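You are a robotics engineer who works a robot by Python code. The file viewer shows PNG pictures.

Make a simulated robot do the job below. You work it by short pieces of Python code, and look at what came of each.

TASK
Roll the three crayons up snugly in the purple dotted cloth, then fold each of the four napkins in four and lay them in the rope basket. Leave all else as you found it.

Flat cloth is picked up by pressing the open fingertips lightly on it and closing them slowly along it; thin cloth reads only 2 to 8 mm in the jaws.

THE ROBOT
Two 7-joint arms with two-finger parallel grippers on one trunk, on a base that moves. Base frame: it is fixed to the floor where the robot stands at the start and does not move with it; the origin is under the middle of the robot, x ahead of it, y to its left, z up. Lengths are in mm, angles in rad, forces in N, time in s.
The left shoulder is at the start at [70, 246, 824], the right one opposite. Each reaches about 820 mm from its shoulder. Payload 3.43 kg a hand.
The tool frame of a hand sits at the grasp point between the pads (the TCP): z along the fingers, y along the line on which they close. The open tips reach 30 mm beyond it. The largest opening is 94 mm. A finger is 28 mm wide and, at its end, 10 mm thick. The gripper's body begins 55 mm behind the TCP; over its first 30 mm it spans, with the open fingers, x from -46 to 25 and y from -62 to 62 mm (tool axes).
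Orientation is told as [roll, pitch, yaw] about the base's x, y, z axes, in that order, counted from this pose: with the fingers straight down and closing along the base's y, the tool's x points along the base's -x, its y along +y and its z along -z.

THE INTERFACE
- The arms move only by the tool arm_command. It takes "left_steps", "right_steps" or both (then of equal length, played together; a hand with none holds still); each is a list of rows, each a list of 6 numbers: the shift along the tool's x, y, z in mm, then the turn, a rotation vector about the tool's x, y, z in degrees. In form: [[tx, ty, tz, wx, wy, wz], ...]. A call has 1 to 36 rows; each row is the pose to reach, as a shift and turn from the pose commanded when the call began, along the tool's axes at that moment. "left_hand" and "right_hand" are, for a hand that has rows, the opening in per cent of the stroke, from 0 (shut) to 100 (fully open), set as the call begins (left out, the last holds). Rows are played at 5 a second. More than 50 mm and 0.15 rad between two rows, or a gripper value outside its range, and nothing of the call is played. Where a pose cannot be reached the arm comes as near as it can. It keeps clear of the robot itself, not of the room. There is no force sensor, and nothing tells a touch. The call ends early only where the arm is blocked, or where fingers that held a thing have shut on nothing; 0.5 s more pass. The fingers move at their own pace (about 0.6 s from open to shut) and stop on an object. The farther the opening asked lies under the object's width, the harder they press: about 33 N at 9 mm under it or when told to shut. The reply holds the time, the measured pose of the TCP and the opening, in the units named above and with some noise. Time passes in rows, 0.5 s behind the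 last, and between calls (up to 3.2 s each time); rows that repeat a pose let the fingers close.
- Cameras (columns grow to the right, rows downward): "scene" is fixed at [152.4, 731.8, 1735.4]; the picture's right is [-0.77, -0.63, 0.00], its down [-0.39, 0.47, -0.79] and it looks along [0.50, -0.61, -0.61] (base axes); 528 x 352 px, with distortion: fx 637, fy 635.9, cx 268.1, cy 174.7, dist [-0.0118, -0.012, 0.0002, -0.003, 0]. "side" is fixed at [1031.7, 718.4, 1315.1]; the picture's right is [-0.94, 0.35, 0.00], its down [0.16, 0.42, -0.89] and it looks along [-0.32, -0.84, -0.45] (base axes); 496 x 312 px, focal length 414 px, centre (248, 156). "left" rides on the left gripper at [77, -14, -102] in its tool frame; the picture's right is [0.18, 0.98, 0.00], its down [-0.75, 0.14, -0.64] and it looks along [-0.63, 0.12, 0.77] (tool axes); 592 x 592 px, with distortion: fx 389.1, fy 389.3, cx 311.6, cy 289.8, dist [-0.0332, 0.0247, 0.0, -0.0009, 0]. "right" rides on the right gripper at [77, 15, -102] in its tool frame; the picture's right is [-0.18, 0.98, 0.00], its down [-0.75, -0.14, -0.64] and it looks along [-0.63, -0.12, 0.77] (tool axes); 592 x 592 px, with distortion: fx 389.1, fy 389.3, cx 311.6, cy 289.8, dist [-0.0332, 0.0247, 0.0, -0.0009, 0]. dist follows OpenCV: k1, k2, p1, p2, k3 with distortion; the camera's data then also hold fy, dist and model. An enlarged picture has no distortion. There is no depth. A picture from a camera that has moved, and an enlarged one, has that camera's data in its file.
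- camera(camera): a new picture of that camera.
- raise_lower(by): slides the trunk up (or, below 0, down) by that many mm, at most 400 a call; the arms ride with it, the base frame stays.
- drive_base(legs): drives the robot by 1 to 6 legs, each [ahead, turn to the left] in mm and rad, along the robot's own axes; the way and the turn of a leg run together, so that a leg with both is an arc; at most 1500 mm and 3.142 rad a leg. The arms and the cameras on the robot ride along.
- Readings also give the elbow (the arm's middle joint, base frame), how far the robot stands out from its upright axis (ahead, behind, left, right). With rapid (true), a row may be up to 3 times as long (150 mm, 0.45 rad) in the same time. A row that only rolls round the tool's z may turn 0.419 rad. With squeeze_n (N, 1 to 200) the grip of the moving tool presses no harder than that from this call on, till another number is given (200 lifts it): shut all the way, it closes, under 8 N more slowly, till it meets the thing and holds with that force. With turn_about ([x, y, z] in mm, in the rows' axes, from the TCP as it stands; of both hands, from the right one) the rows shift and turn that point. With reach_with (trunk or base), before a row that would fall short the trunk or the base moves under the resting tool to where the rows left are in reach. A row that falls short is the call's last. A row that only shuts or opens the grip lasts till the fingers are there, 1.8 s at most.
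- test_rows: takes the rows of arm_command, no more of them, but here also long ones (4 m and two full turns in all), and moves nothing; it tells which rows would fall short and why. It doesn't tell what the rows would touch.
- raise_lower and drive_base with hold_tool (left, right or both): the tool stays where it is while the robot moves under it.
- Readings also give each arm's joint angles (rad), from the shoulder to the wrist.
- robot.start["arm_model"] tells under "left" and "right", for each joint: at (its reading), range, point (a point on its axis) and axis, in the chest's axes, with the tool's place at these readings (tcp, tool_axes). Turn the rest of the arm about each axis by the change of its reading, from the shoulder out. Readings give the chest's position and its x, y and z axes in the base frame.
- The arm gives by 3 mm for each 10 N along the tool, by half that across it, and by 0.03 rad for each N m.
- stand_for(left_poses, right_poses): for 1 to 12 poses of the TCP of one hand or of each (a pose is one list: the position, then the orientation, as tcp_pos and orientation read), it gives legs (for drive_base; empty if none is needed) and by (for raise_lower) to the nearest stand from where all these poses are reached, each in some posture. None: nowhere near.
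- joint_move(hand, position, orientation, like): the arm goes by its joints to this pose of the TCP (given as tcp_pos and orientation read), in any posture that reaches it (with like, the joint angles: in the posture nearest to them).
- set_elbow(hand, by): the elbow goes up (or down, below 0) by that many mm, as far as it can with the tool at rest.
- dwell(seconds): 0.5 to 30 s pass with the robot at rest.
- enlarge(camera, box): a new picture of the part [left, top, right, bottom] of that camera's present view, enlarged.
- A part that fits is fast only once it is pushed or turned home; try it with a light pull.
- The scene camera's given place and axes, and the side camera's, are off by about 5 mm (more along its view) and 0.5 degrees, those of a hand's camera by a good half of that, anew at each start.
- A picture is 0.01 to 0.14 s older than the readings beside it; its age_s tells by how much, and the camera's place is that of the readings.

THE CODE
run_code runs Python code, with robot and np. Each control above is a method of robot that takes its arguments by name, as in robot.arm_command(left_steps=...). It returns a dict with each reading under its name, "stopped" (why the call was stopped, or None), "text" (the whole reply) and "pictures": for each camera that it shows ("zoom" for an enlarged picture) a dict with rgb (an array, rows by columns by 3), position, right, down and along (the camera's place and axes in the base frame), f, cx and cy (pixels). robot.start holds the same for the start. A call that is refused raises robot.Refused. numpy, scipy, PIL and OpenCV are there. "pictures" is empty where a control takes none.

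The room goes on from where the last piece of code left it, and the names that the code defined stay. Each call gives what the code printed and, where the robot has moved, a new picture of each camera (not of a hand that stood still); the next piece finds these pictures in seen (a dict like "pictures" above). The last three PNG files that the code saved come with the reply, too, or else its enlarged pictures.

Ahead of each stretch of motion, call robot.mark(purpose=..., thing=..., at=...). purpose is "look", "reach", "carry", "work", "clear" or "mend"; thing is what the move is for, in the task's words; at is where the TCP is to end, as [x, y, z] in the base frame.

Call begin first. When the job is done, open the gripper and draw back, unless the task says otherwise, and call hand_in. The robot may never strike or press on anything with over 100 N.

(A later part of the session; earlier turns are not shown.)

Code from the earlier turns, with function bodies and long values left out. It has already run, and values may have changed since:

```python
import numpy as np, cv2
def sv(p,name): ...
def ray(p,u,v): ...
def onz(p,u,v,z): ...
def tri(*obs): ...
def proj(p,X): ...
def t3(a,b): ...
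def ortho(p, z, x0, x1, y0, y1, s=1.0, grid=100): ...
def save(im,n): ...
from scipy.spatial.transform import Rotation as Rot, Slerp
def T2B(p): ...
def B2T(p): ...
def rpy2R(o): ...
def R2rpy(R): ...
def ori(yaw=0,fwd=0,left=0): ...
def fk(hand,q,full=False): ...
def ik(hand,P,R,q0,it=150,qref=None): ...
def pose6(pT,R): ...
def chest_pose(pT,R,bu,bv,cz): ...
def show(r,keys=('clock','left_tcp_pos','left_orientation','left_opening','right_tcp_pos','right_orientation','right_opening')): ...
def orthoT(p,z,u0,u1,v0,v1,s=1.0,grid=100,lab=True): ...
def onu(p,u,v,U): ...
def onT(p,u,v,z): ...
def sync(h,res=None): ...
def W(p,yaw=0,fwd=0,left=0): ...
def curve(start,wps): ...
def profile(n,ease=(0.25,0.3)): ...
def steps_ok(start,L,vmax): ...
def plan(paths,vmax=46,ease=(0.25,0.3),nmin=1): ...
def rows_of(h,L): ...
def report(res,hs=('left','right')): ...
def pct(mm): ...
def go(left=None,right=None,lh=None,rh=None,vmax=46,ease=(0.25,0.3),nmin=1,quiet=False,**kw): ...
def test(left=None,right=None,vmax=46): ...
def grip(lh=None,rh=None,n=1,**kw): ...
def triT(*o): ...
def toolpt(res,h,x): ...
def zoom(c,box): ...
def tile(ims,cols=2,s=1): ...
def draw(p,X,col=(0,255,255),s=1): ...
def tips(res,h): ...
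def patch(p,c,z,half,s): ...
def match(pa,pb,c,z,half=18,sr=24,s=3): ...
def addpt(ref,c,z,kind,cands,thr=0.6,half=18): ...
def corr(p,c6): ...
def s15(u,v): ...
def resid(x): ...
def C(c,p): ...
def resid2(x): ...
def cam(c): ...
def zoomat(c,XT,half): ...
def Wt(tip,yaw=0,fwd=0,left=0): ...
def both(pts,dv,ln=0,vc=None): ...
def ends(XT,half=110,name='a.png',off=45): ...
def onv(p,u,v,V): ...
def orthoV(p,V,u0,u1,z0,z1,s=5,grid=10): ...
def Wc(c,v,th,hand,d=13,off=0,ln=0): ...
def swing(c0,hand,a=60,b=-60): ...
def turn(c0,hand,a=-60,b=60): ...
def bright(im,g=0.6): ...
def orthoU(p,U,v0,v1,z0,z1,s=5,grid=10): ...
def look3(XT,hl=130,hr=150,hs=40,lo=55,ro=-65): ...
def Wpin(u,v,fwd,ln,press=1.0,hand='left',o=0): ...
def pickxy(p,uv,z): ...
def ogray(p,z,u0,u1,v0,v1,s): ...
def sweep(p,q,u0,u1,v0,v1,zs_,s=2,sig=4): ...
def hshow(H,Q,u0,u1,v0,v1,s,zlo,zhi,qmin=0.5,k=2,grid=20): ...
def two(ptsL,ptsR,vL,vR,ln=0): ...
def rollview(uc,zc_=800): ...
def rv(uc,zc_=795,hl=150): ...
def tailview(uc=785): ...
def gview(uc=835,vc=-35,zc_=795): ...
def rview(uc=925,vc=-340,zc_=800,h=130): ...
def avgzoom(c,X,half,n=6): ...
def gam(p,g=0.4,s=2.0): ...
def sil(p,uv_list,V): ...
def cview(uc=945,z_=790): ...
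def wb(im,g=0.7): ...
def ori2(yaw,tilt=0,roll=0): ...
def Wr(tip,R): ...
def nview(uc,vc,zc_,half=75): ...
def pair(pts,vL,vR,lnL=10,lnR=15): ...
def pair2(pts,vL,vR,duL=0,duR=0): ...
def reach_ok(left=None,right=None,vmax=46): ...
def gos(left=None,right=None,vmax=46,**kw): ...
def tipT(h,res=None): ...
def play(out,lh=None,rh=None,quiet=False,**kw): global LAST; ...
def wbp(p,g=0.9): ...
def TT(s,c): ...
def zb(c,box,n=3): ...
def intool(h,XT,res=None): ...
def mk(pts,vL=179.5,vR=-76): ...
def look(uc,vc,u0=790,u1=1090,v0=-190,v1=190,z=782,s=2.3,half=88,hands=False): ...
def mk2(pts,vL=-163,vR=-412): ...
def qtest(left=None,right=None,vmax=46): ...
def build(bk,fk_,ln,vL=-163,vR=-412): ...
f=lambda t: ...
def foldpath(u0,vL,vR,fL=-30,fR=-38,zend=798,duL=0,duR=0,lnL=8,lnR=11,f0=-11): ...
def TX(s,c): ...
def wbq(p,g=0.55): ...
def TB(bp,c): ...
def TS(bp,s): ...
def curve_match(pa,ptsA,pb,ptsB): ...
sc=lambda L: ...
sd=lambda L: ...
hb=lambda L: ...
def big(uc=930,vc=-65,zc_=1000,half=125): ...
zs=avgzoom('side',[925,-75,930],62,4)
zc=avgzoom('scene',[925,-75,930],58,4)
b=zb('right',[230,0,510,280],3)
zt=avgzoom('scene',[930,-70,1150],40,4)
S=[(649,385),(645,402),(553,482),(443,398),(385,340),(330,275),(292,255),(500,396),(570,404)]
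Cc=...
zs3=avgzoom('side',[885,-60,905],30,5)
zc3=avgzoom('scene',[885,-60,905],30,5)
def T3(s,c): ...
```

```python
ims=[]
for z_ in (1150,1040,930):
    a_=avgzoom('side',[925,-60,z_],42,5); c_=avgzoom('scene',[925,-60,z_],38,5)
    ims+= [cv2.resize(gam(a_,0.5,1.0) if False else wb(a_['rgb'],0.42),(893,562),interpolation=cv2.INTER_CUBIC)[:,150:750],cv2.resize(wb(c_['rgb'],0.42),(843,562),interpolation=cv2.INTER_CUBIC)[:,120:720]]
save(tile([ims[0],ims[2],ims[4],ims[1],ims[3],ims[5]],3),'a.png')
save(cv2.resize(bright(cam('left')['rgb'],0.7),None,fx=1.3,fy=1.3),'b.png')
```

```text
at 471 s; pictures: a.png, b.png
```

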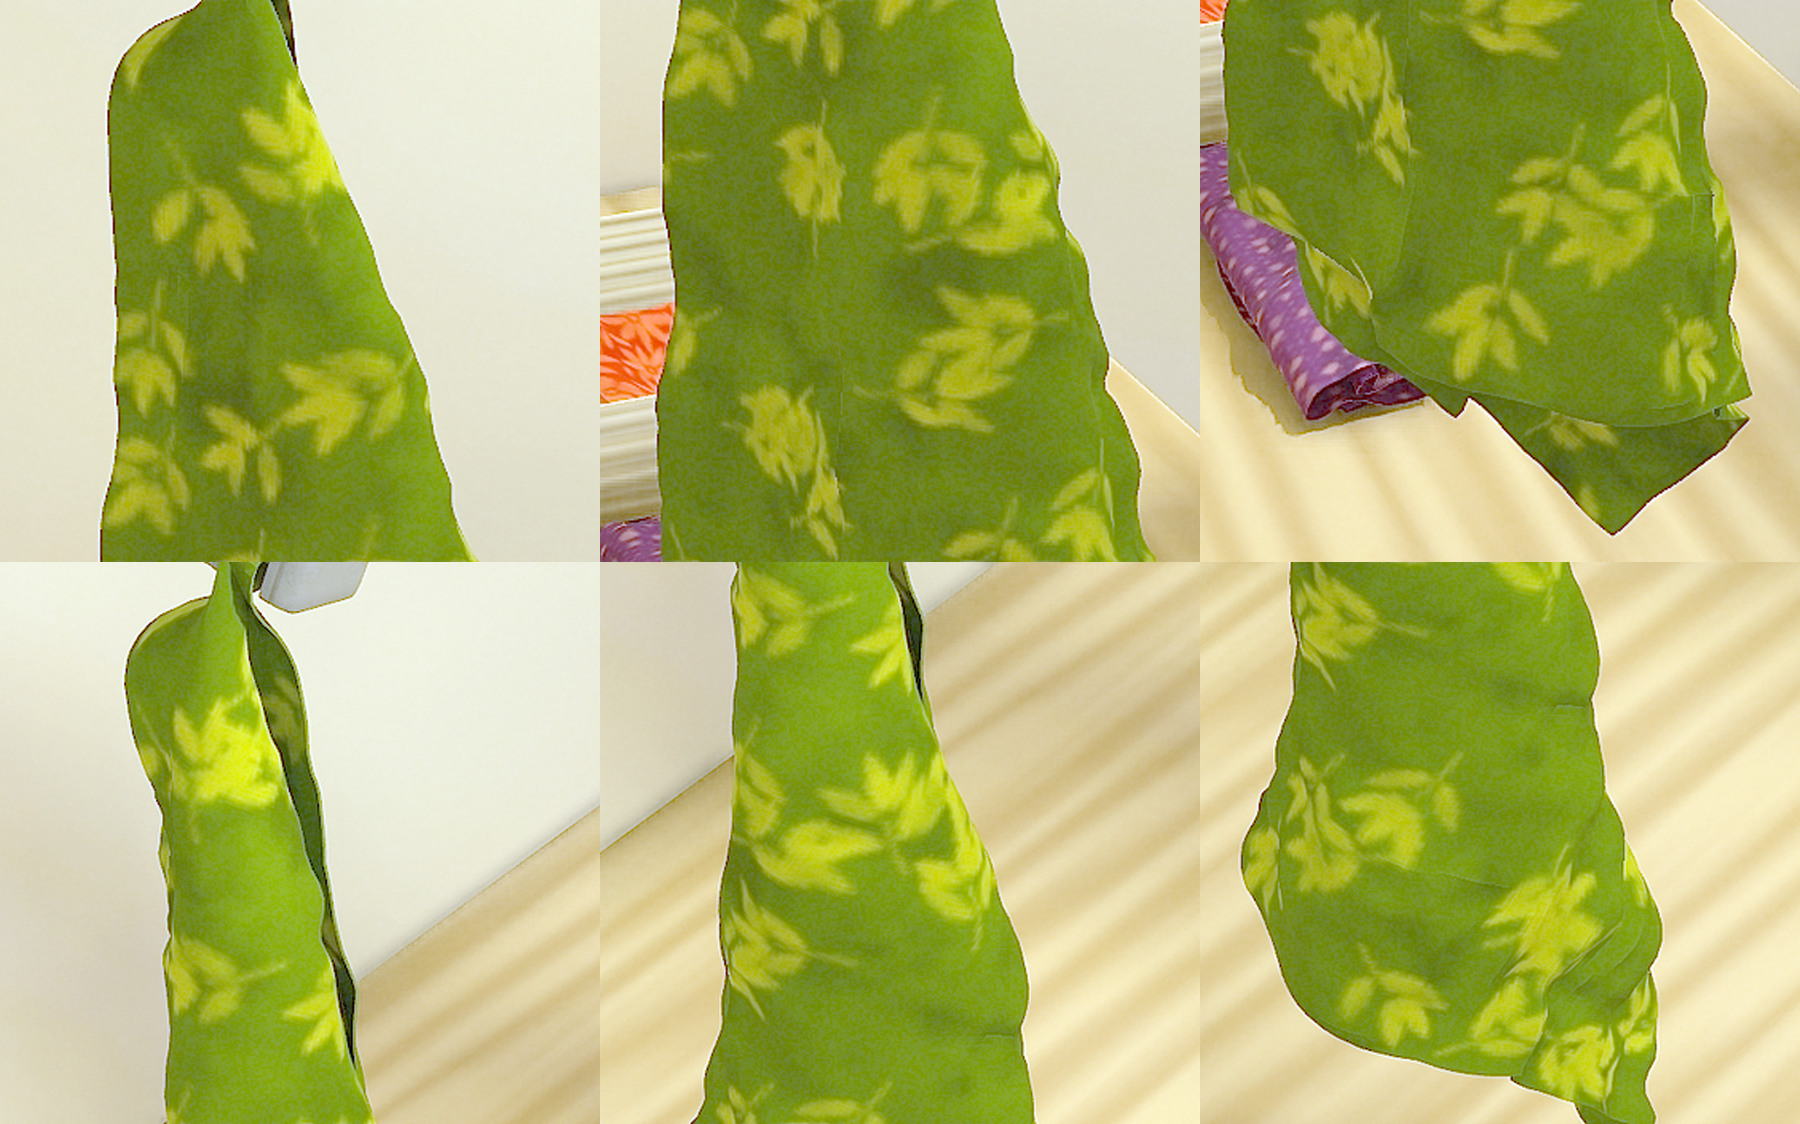

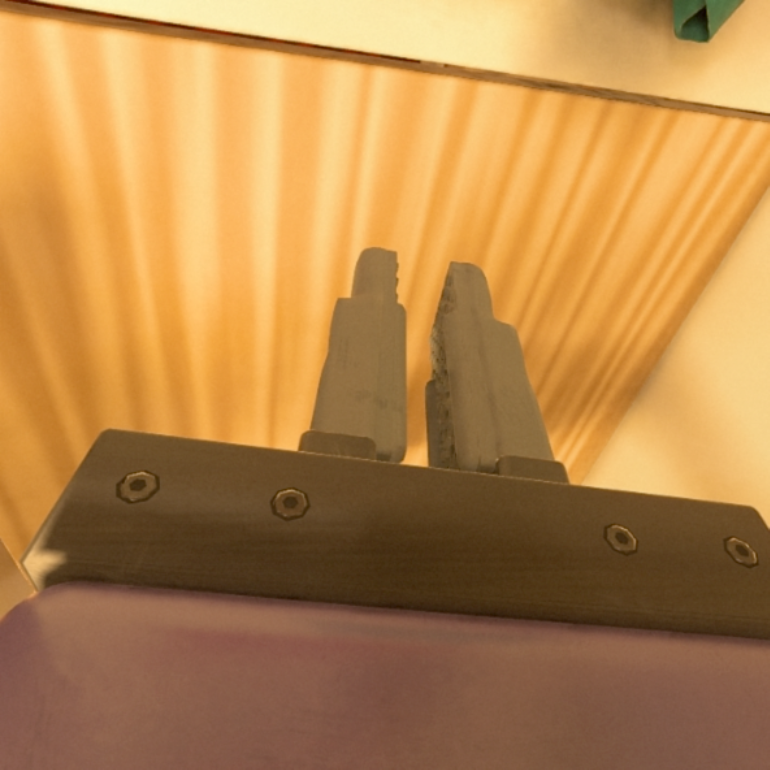

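```python
path=[Wt([930,-65,1220],y,-16,-15) for y in (130,170,215)]
robot.mark(purpose='work',thing='green napkin',at=list(map(float,path[-1][0])))
r=gos(right=path,vmax=30,ease=(0.3,0.4))
```

```text
29 rows: every row is in reach
right T [ 922.7  -74.9 1247.5] err [ 0.7 -2.1 -0.4] rot [ 0.4 -0.1 -0.1] open 2.3 q [ 2.06  0.32  1.91  1.28 -0.55 -2.23 -1.89] elb [ 734. -365. 1233.]
t 477.9 chest z 1091.7
at 478 s; pictures: scene, right, side
```

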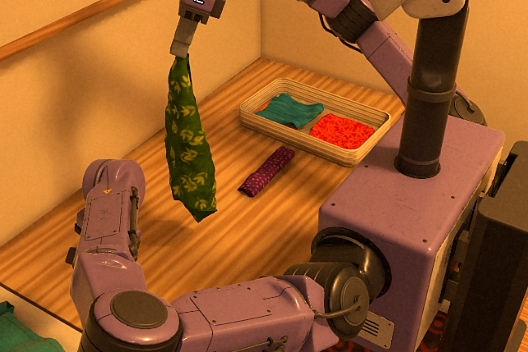

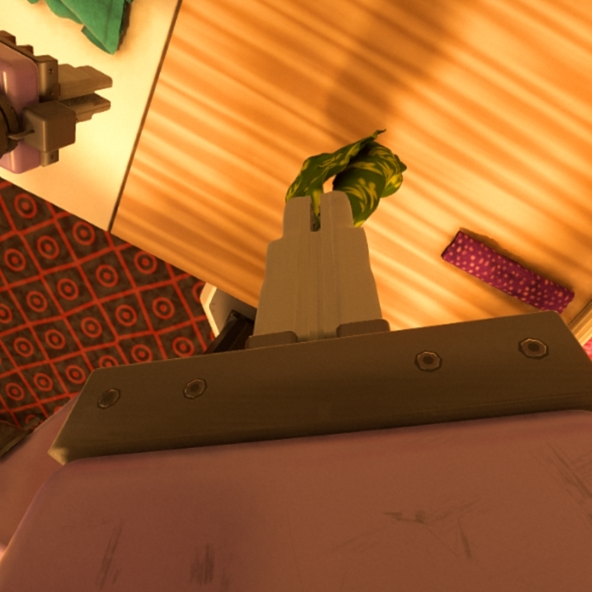

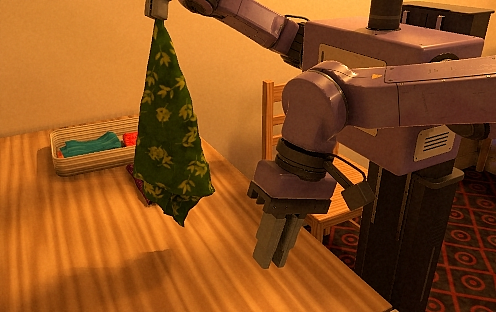

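```python
zs,zc,pl,pr=big()
zs3=avgzoom('side',[930,-65,930],56,4); zc3=avgzoom('scene',[930,-65,930],54,4)
save(tile([cv2.resize(wb(zs3['rgb'],0.45),None,fx=1.85,fy=1.85,interpolation=cv2.INTER_CUBIC),cv2.resize(wb(zc3['rgb'],0.45),None,fx=1.75,fy=1.75,interpolation=cv2.INTER_CUBIC)],2),'b.png')
```

```text
at 478 s; pictures: a.png, b.png
```

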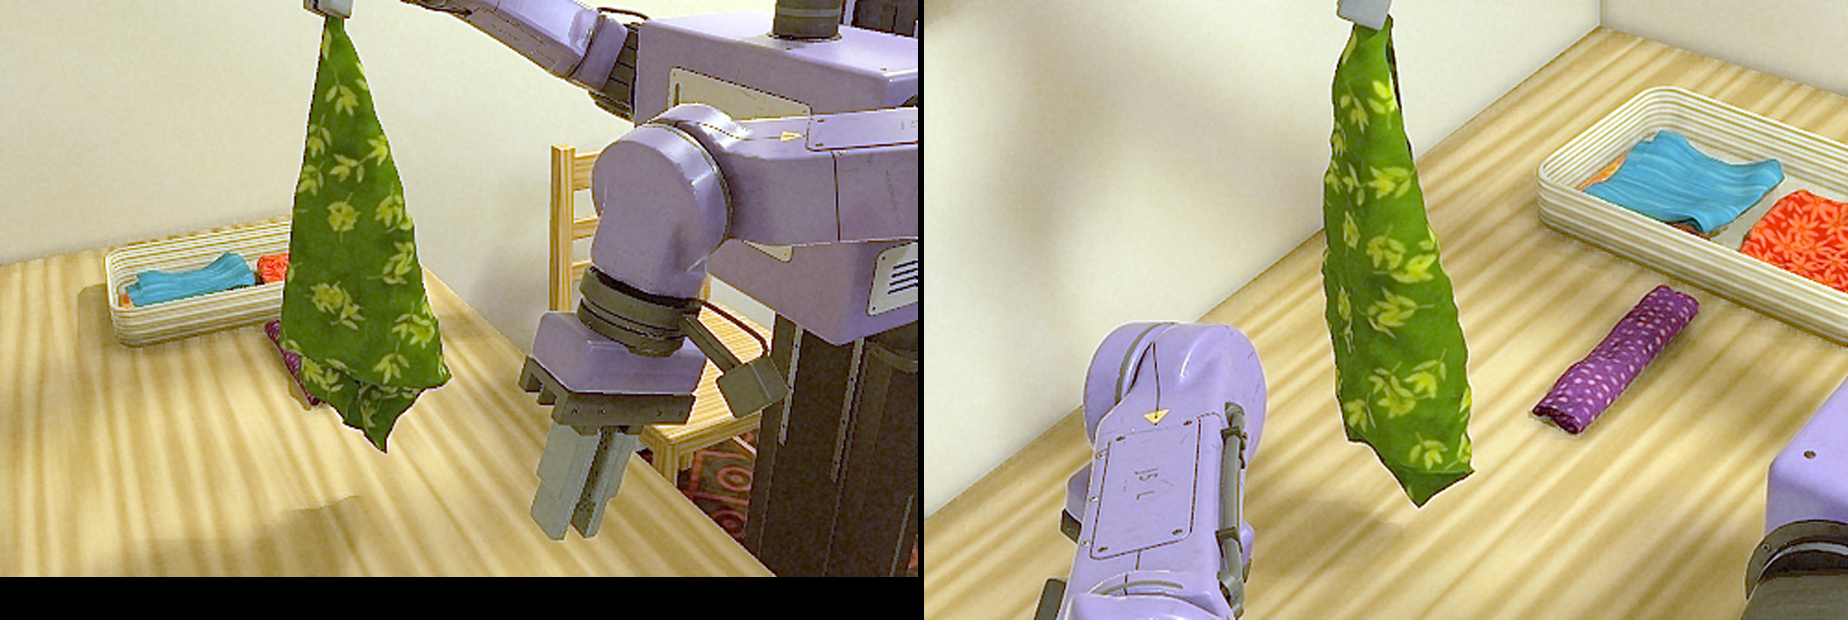

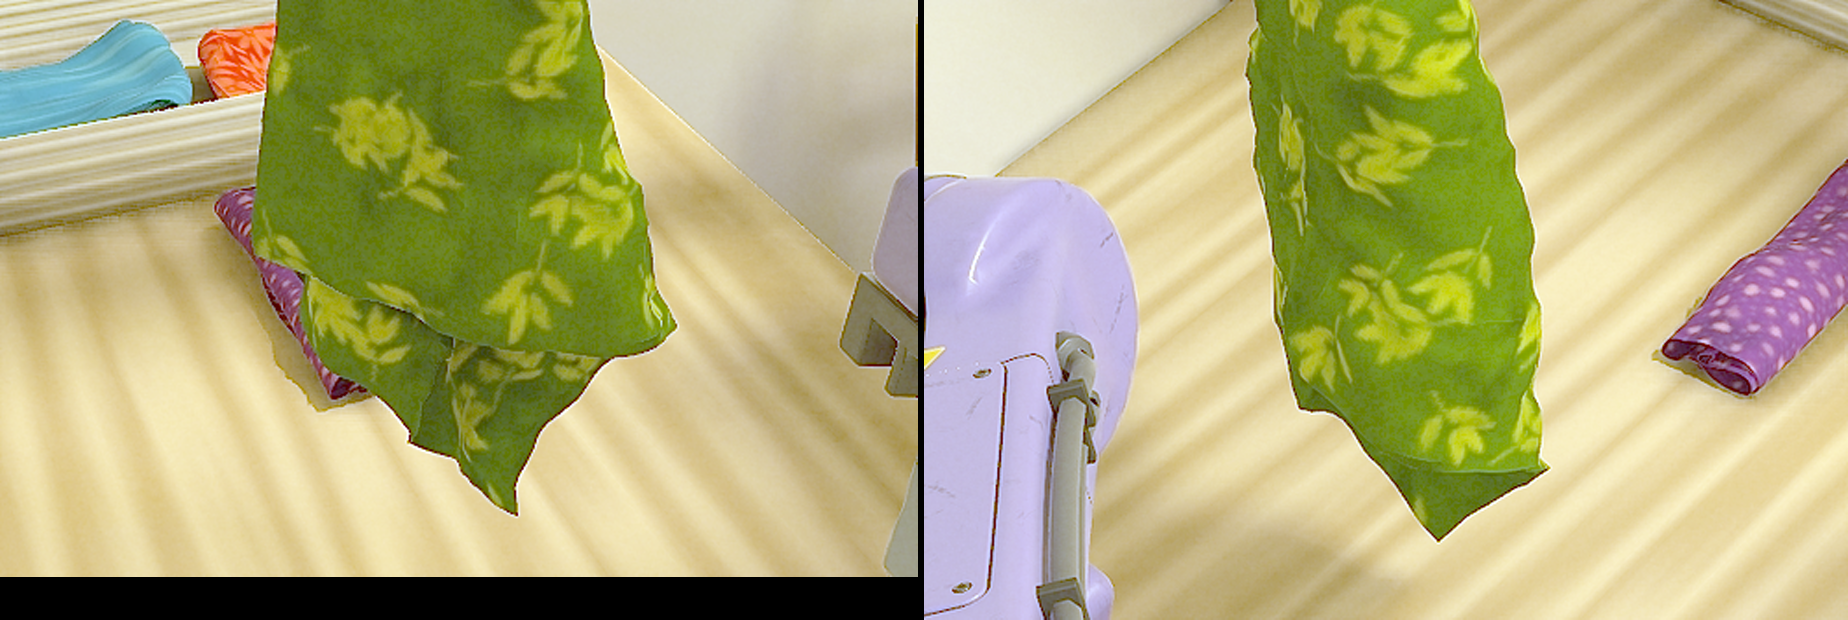

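```python
b=zb('right',[275,110,415,250],5)
save(cv2.resize(bright(b['rgb'],0.5),None,fx=1.6,fy=1.6,interpolation=cv2.INTER_CUBIC),'a.png')
print(triT((zs3,255/1.85,256/1.85),(pr,385,130)))
zs4=avgzoom('side',[975,-55,960],24,5); zc4=avgzoom('scene',[965,-45,960],24,5)
save(tile([cv2.resize(wb(zs4['rgb'],0.45),None,fx=1.85,fy=1.85,interpolation=cv2.INTER_CUBIC),cv2.resize(wb(zc4['rgb'],0.45),None,fx=1.75,fy=1.75,interpolation=cv2.INTER_CUBIC)],2),'b.png')
```

```text
(array([995.8, -77.1, 954.8]), [0.4, 0.4])
at 478 s; pictures: a.png, b.png
```

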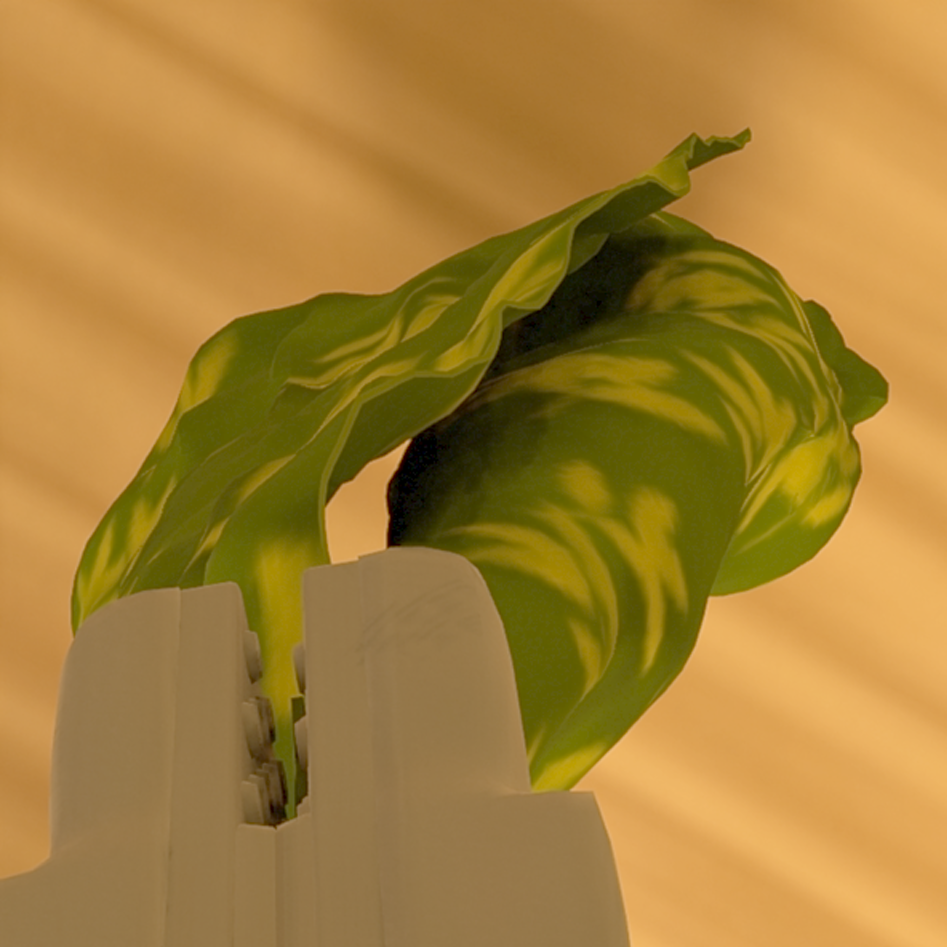

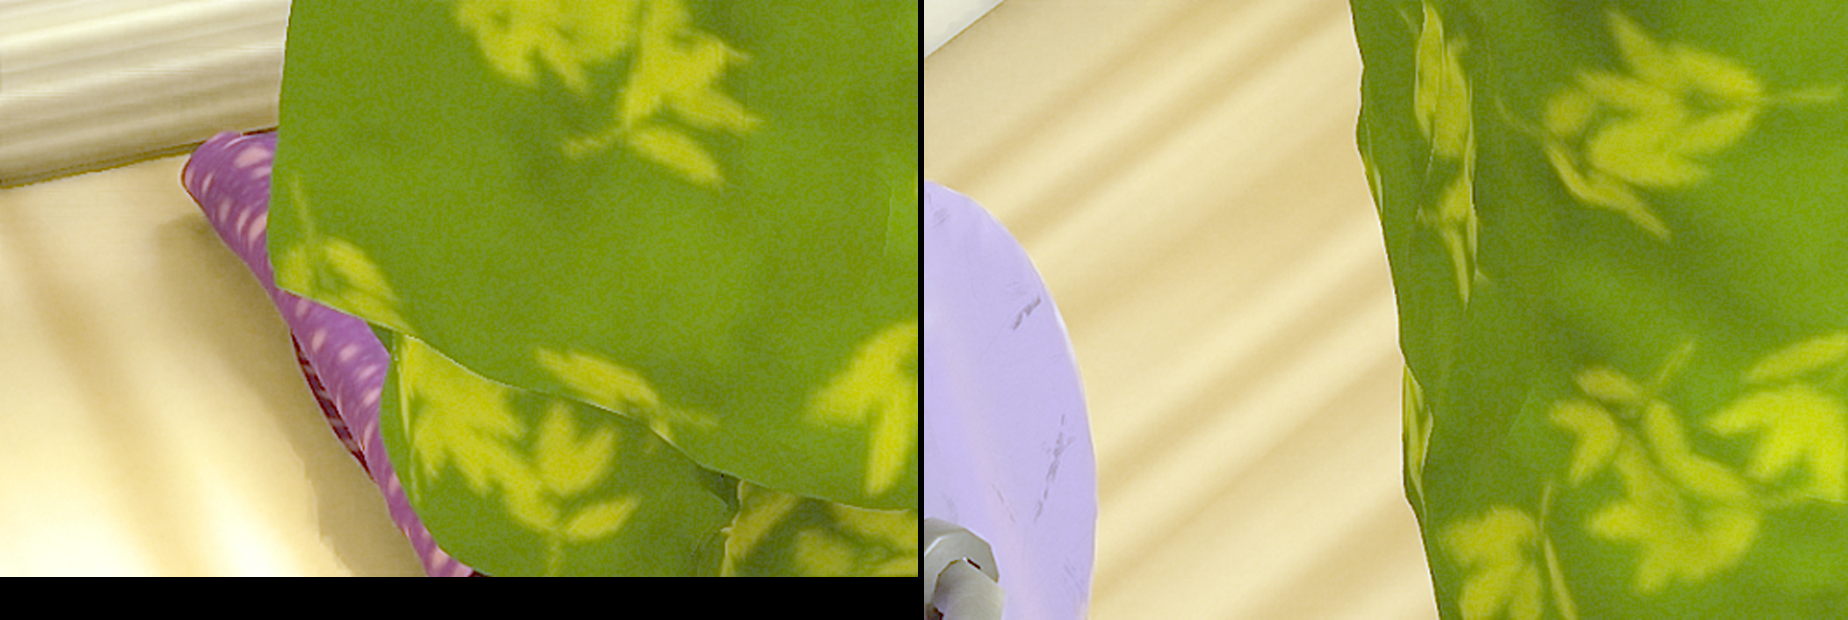

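```python
for px in [(748,135),(690,160),(620,190),(480,245),(330,295)]: print(onT(b,px[0]/1.6,px[1]/1.6,952))
def Wa(tip,az,yaw,fwd,left):
    R=Rot.from_euler('z',az,degrees=True).as_matrix()@ori(yaw,fwd,left); return Wr(tip,R)
R_=[Wt([930,-65,1220],y,-16,-15) for y in (170,120,70,10)]
L_=[Wa([900,170,945],0,-90,-10,30),Wa([910,125,945],4,-90,-3,62),Wa([915,95,948],8,-90,0,86)]
test(L_+[Wa([925,-10,960],10,-90,0,88)],R_,46)
```

```text
[996.2 -77.8 952. ]
[989.3 -71.9 952. ]
[980.9 -64.8 952. ]
[964.4 -49.8 952. ]
[947.5 -32.8 952. ]
32 rows: right hand would fall short: row 26, 27, 28, 29, 30, 31, 32 (row 26: joint 6, 7 at its end (1 is at the shoulder); short by 1.0 mm and 1.431 rad; another posture of the arm reaches the last pose; with reach_with the robot looks for a place from which the rows are in reach)
at 478 s; pictures: scene, side
```

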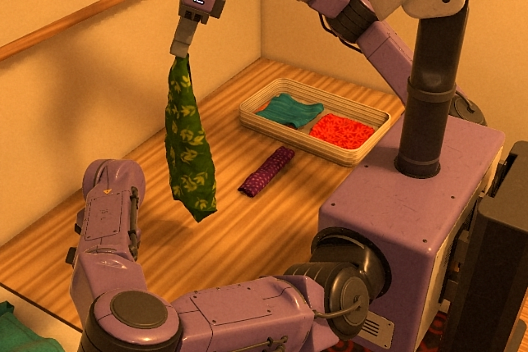

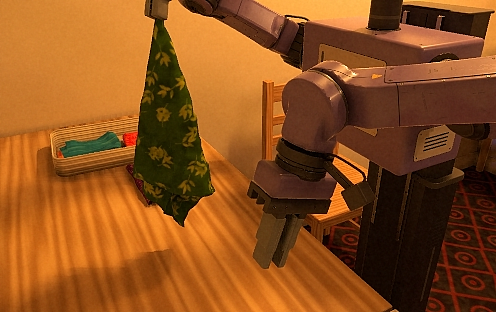

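```python
_rows_of=rows_of
def rows_of(h,L):
    rows=[list(x) for x in _rows_of(h,L)]; prev=np.zeros(3)
    for x in rows:
        w=np.array(x[3:]); n=np.linalg.norm(w)
        if n>90:
            w2=w-360*w/n
            if np.linalg.norm(w2-prev)<np.linalg.norm(w-prev): w=w2
        x[3:]=[float(a) for a in w]; prev=w
    return rows
R_=[Wt([930,-65,1220],y,-16,-15) for y in (170,120,60,-3)]
L_=[Wa([890,170,945],0,-90,-10,30),Wa([880,125,945],5,-90,-3,62),Wa([872,90,950],10,-90,0,86)]
test(L_+[Wa([892,-28,965],10,-90,0,88)],R_,46)
```

```text
34 rows: every row is in reach
at 478 s; pictures: scene, side
```

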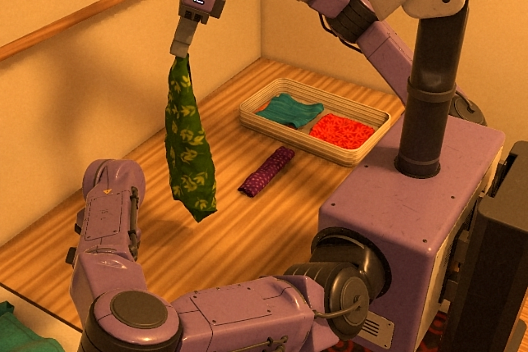

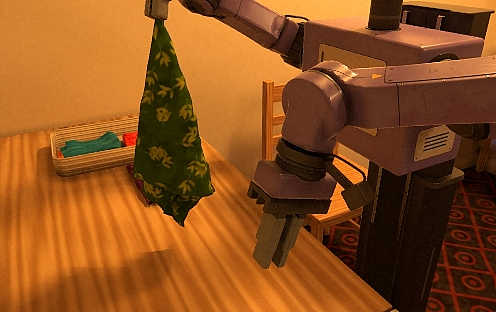

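```python
robot.mark(purpose='reach',thing='green napkin',at=list(map(float,L_[-1][0])))
r=gos(L_,R_,lh=40,ease=(0.15,0.25))
```

```text
34 rows: every row is in reach
left T [867.2 119.4 952.2] err [ 0.4 -0.1  0.1] rot [ 0.3 -0.3  0.2] open 39.9 q [ 1.87  1.37  0.87  2.02  0.42 -0.91 -1.83] elb [ 572.  471. 1097.]
right T [ 923.1  -74.1 1247.9] err [ 1.1 -1.4  0. ] rot [0.1 0.  0.1] open 2.3 q [ 2.67  0.23  0.97  1.27 -0.03 -1.63  1.29] elb [ 632. -343. 1340.]
t 484.8 chest z 1091.3
at 485 s; pictures: scene, right, left, side
```

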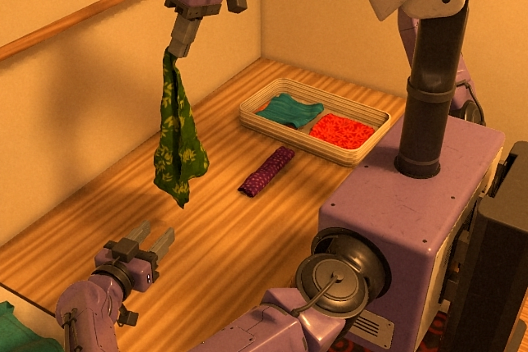

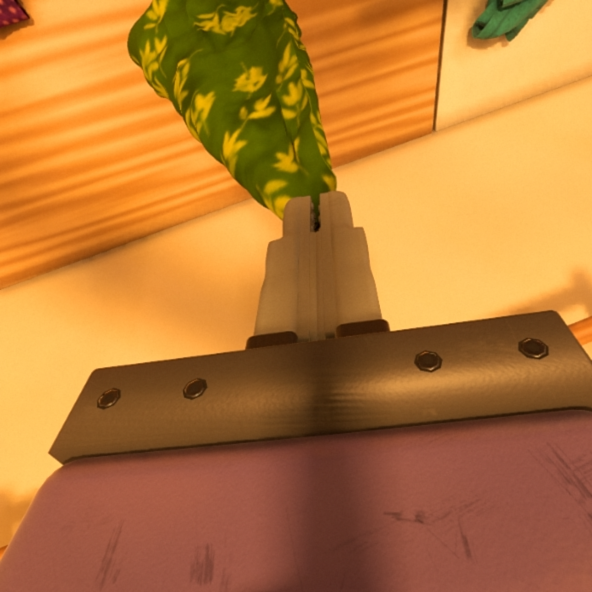

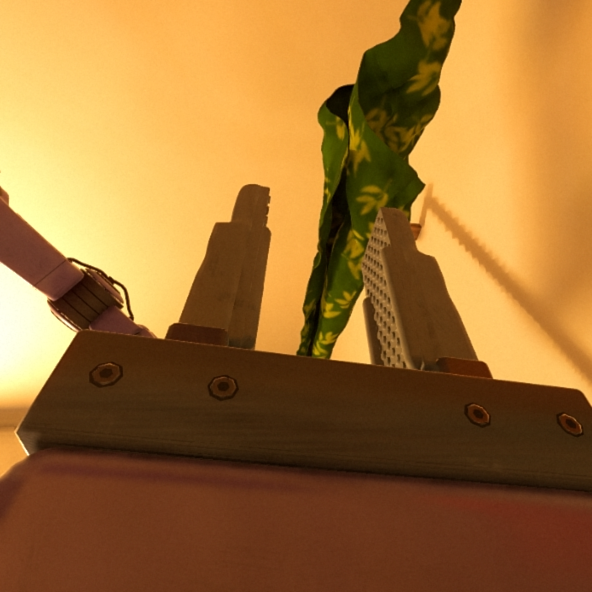

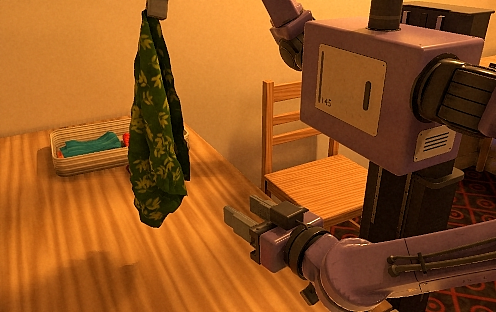

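```python
zs3=avgzoom('side',[915,-45,940],56,3); zc3=avgzoom('scene',[915,-45,940],54,3); pl=cam('left'); pr=cam('right')
save(tile([cv2.resize(wb(zs3['rgb'],0.45),None,fx=1.85,fy=1.85,interpolation=cv2.INTER_CUBIC),cv2.resize(wb(zc3['rgb'],0.45),None,fx=1.75,fy=1.75,interpolation=cv2.INTER_CUBIC)],2),'a.png')
save(tile([cv2.resize(bright(p['rgb'],0.6),None,fx=1.5,fy=1.5,interpolation=cv2.INTER_CUBIC) for p in (pl,pr)],2),'b.png')
```

```text
at 485 s; pictures: a.png, b.png
```

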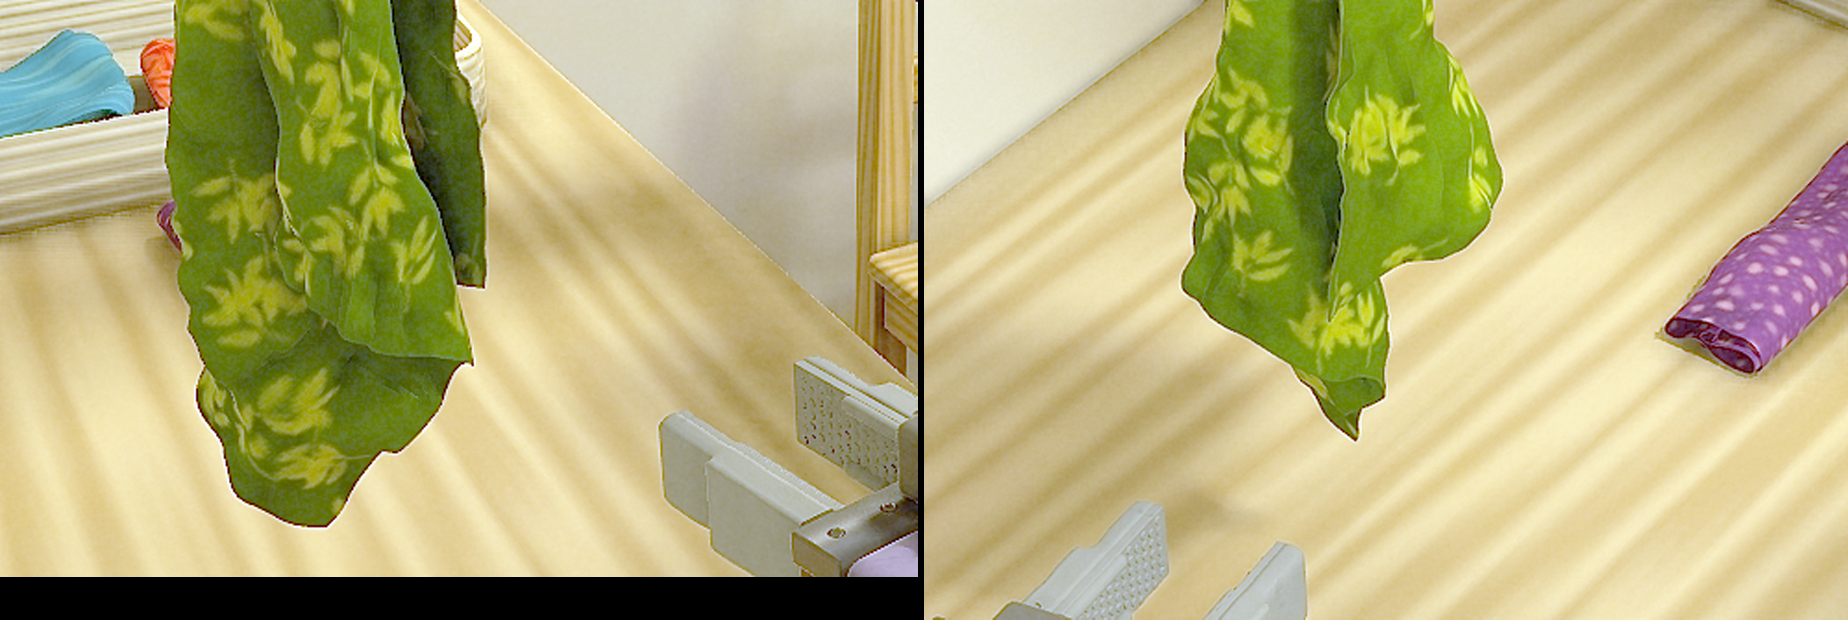

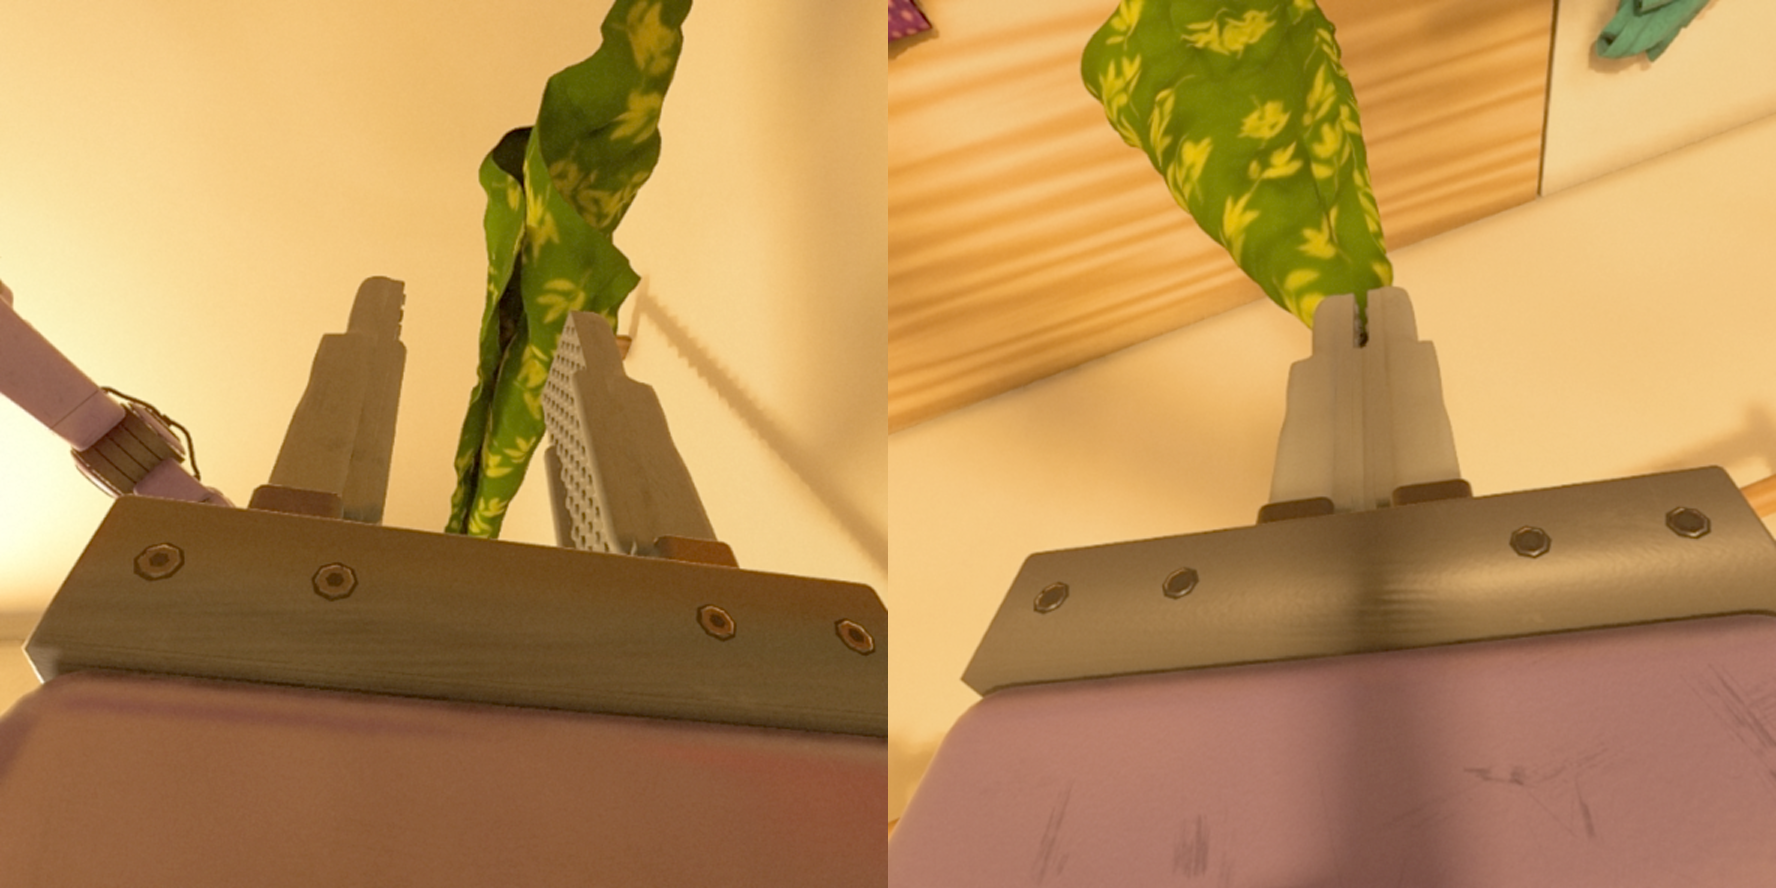

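```python
a=zb('left',[280,40,450,210],5)
zs4=avgzoom('side',[900,-35,950],28,5); zc4=avgzoom('scene',[900,-35,950],28,5)
save(tile([cv2.resize(wb(zs4['rgb'],0.45),None,fx=1.85,fy=1.85,interpolation=cv2.INTER_CUBIC),cv2.resize(wb(zc4['rgb'],0.45),None,fx=1.75,fy=1.75,interpolation=cv2.INTER_CUBIC)],2),'a.png')
save(cv2.resize(bright(a['rgb'],0.5),None,fx=1.6,fy=1.6,interpolation=cv2.INTER_CUBIC),'b.png')
print(T3((485,288),(1330,312)),T3((472,363),(1385,385)),T3((340,335),(1183,288)))
print(triT((zs3,485/1.85,288/1.85),(pl,521/1.5,182/1.5)),triT((zs3,472/1.85,363/1.85),(pl,530/1.5,135/1.5)),triT((zs3,340/1.85,335/1.85),(pl,640/1.5,277/1.5)))
```

```text
(array([915.7, -17.2, 955.7]), [1.2, 1.2]) (array([913.6, -39.9, 911. ]), [1.0, 1.0]) (array([968.6,  -2.6, 957. ]), [2.0, 2.0])
(array([911.9, -36.7, 939.1]), [5.0, 5.0]) (array([915.2, -34.5, 916.3]), [0.9, 0.9]) (array([968.6,  -3.1, 959.7]), [1.0, 1.0])
at 485 s; pictures: a.png, b.png
```

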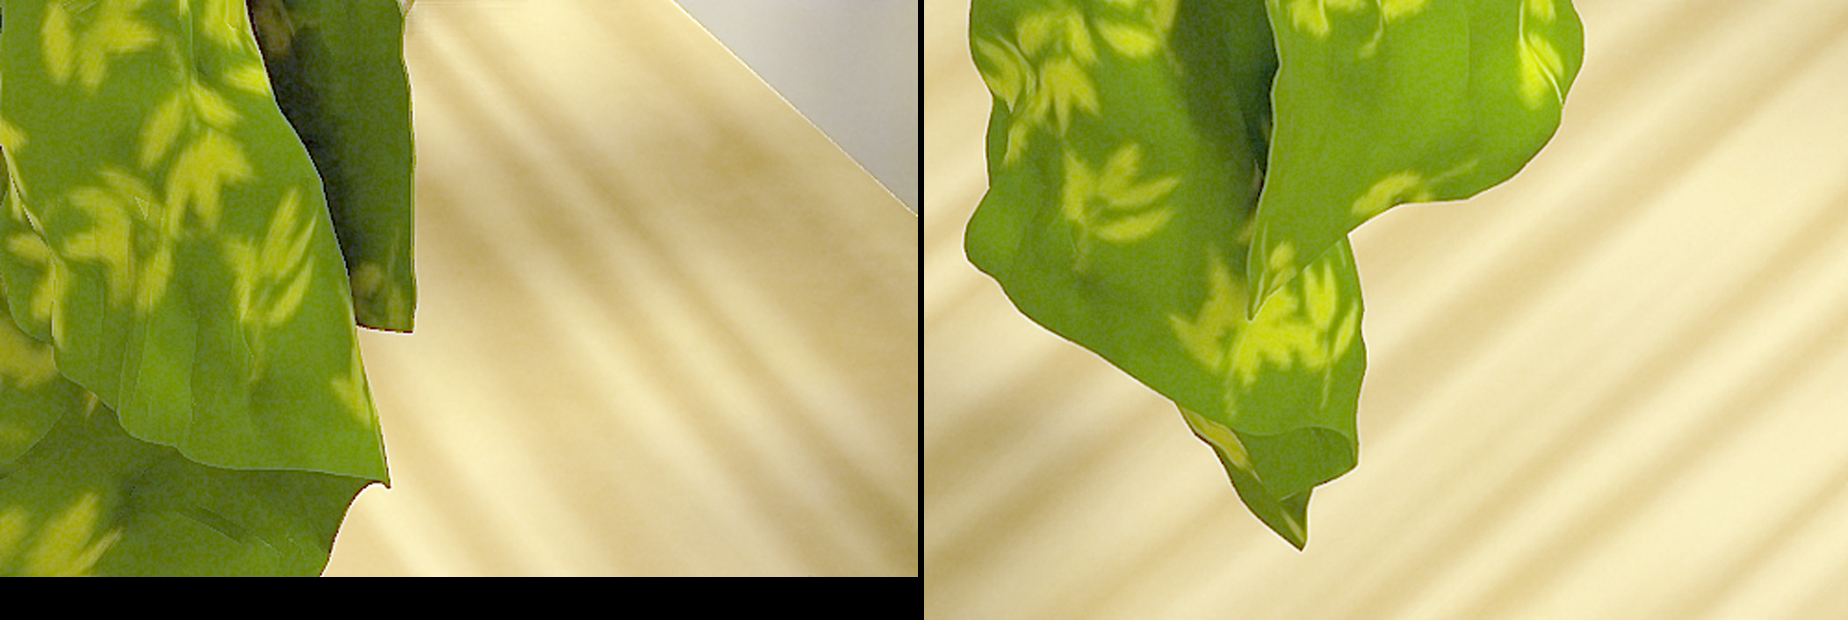

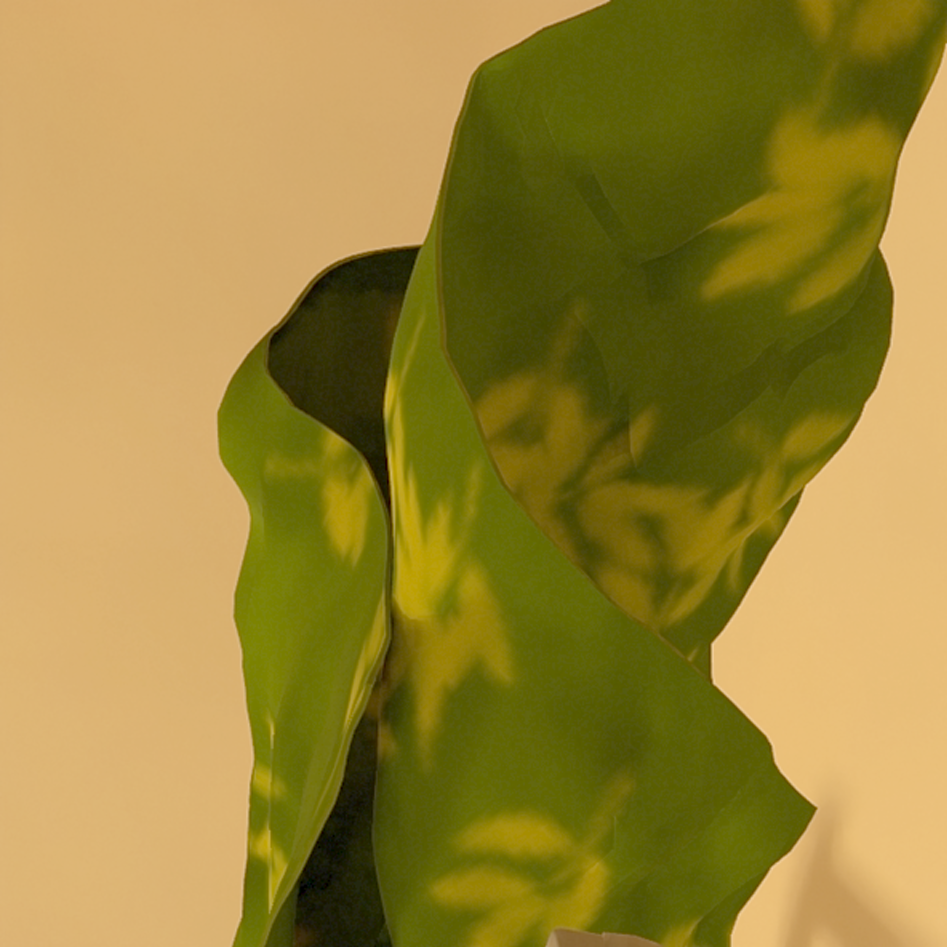

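```python
lb=lambda L:[(x/1.6,y/1.6) for x,y in L]
print('corner',triT((zs4,413/1.85,331/1.85),(zc4,(1251-924)/1.75,319/1.75)),triT((zs4,413/1.85,331/1.85),(a,390/1.6,625/1.6)),triT((zc4,(1251-924)/1.75,319/1.75),(a,390/1.6,625/1.6)))
print('hem'); curve_match(zc4,sc([(1275,293),(1305,268),(1345,235),(1400,205),(1470,197),(1530,165)]),a,lb([(390,625),(388,520),(362,455),(295,405),(268,365),(272,330),(320,272),(380,250)]))
print('edge'); curve_match(zs4,sd([(415,280),(414,200),(413,120),(405,40)]),zc4,sc([(1251,319),(1248,270),(1265,175),(1272,110),(1279,65),(1268,0)]))
print('fold'); curve_match(zs4,sd([(372,400),(352,310),(335,230),(320,175),(275,100)]),a,lb([(440,210),(410,280),(388,380),(392,520),(392,620),(378,720),(373,840),(385,940)]))
```

```text
corner (array([915.1, -16.3, 954.6]), [0.5, 0.5]) (array([915.4, -20.1, 951.6]), [1.8, 1.8]) (array([917.2, -19.3, 950.6]), [0.6, 0.6])
hem
[201. 167.] [[919.0, -27.0, 951.0]] 0.0
[218. 153.] [[921.0, -38.0, 948.0]] 0.0
[241. 134.] [[924.0, -53.0, 945.0]] 0.0
[272. 117.] [[924.0, -68.0, 942.0]] 0.1
[312. 113.] [[917.0, -80.0, 939.0], [928.0, -96.0, 923.0]] 0.0
[346.  94.] [[916.0, -96.0, 938.0], [917.0, -99.0, 934.0], [920.0, -101.0, 932.0], [922.0, -104.0, 929.0], [924.0, -107.0, 927.0]] 0.0
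edge
[224. 151.] [[914.0, -16.0, 965.0]] 0.0
[224. 108.] [[913.0, -18.0, 978.0]] 0.1
[223.  65.] [[911.0, -21.0, 992.0]] 0.0
[219.  22.] [[910.0, -24.0, 1005.0]] 0.0
fold
[201. 216.] [[917.0, -36.0, 932.0]] 0.0
[190. 168.] [[920.0, -36.0, 949.0], [921.0, -31.0, 953.0]] 0.0
[181. 124.] [[923.0, -31.0, 969.0]] 0.1
[173.  95.] [[925.0, -30.0, 981.0], [925.0, -26.0, 983.0], [926.0, -22.0, 986.0]] 0.0
[149.  54.] [[929.0, -39.0, 991.0], [930.0, -34.0, 994.0]] 0.1
at 485 s; pictures: none, as the robot has not moved
```

```python
az=13
d=np.array([np.sin(np.radians(az)),-np.cos(np.radians(az)),0])
tip=np.array([916.5,-34,966])
L_=[Wa(tip-75*d+[0,0,-3],az,-90,0,92),Wa(tip-40*d,az,-90,0,94),Wa(tip,az,-90,0,94)]
robot.mark(purpose='reach',thing='green napkin',at=list(map(float,L_[-1][0])))
r=gos(L_,lh=17,vmax=22,ease=(0.2,0.55))
a=zb('left',[230,90,430,290],3)
zs4=avgzoom('side',[905,-25,960],24,3); zc4=avgzoom('scene',[905,-25,960],24,3)
save(tile([cv2.resize(wb(zs4['rgb'],0.5),None,fx=1.85,fy=1.85,interpolation=cv2.INTER_CUBIC),cv2.resize(wb(zc4['rgb'],0.5),None,fx=1.75,fy=1.75,interpolation=cv2.INTER_CUBIC)],2),'a.png')
save(cv2.resize(bright(a['rgb'],0.55),None,fx=1.5,fy=1.5,interpolation=cv2.INTER_CUBIC),'b.png')
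```

```text
8 rows: every row is in reach
left T [909.8  -4.6 963.8] err [ 0.   0.3 -0.1] rot [ 0.1 -0.1  0.3] open 16.7 q [ 1.59  1.    1.14  1.94  0.89 -0.67 -2.33] elb [ 670.  419. 1082.]
t 487.2 chest z 1091.3
at 488 s; pictures: scene, left, side, a.png, b.png
```

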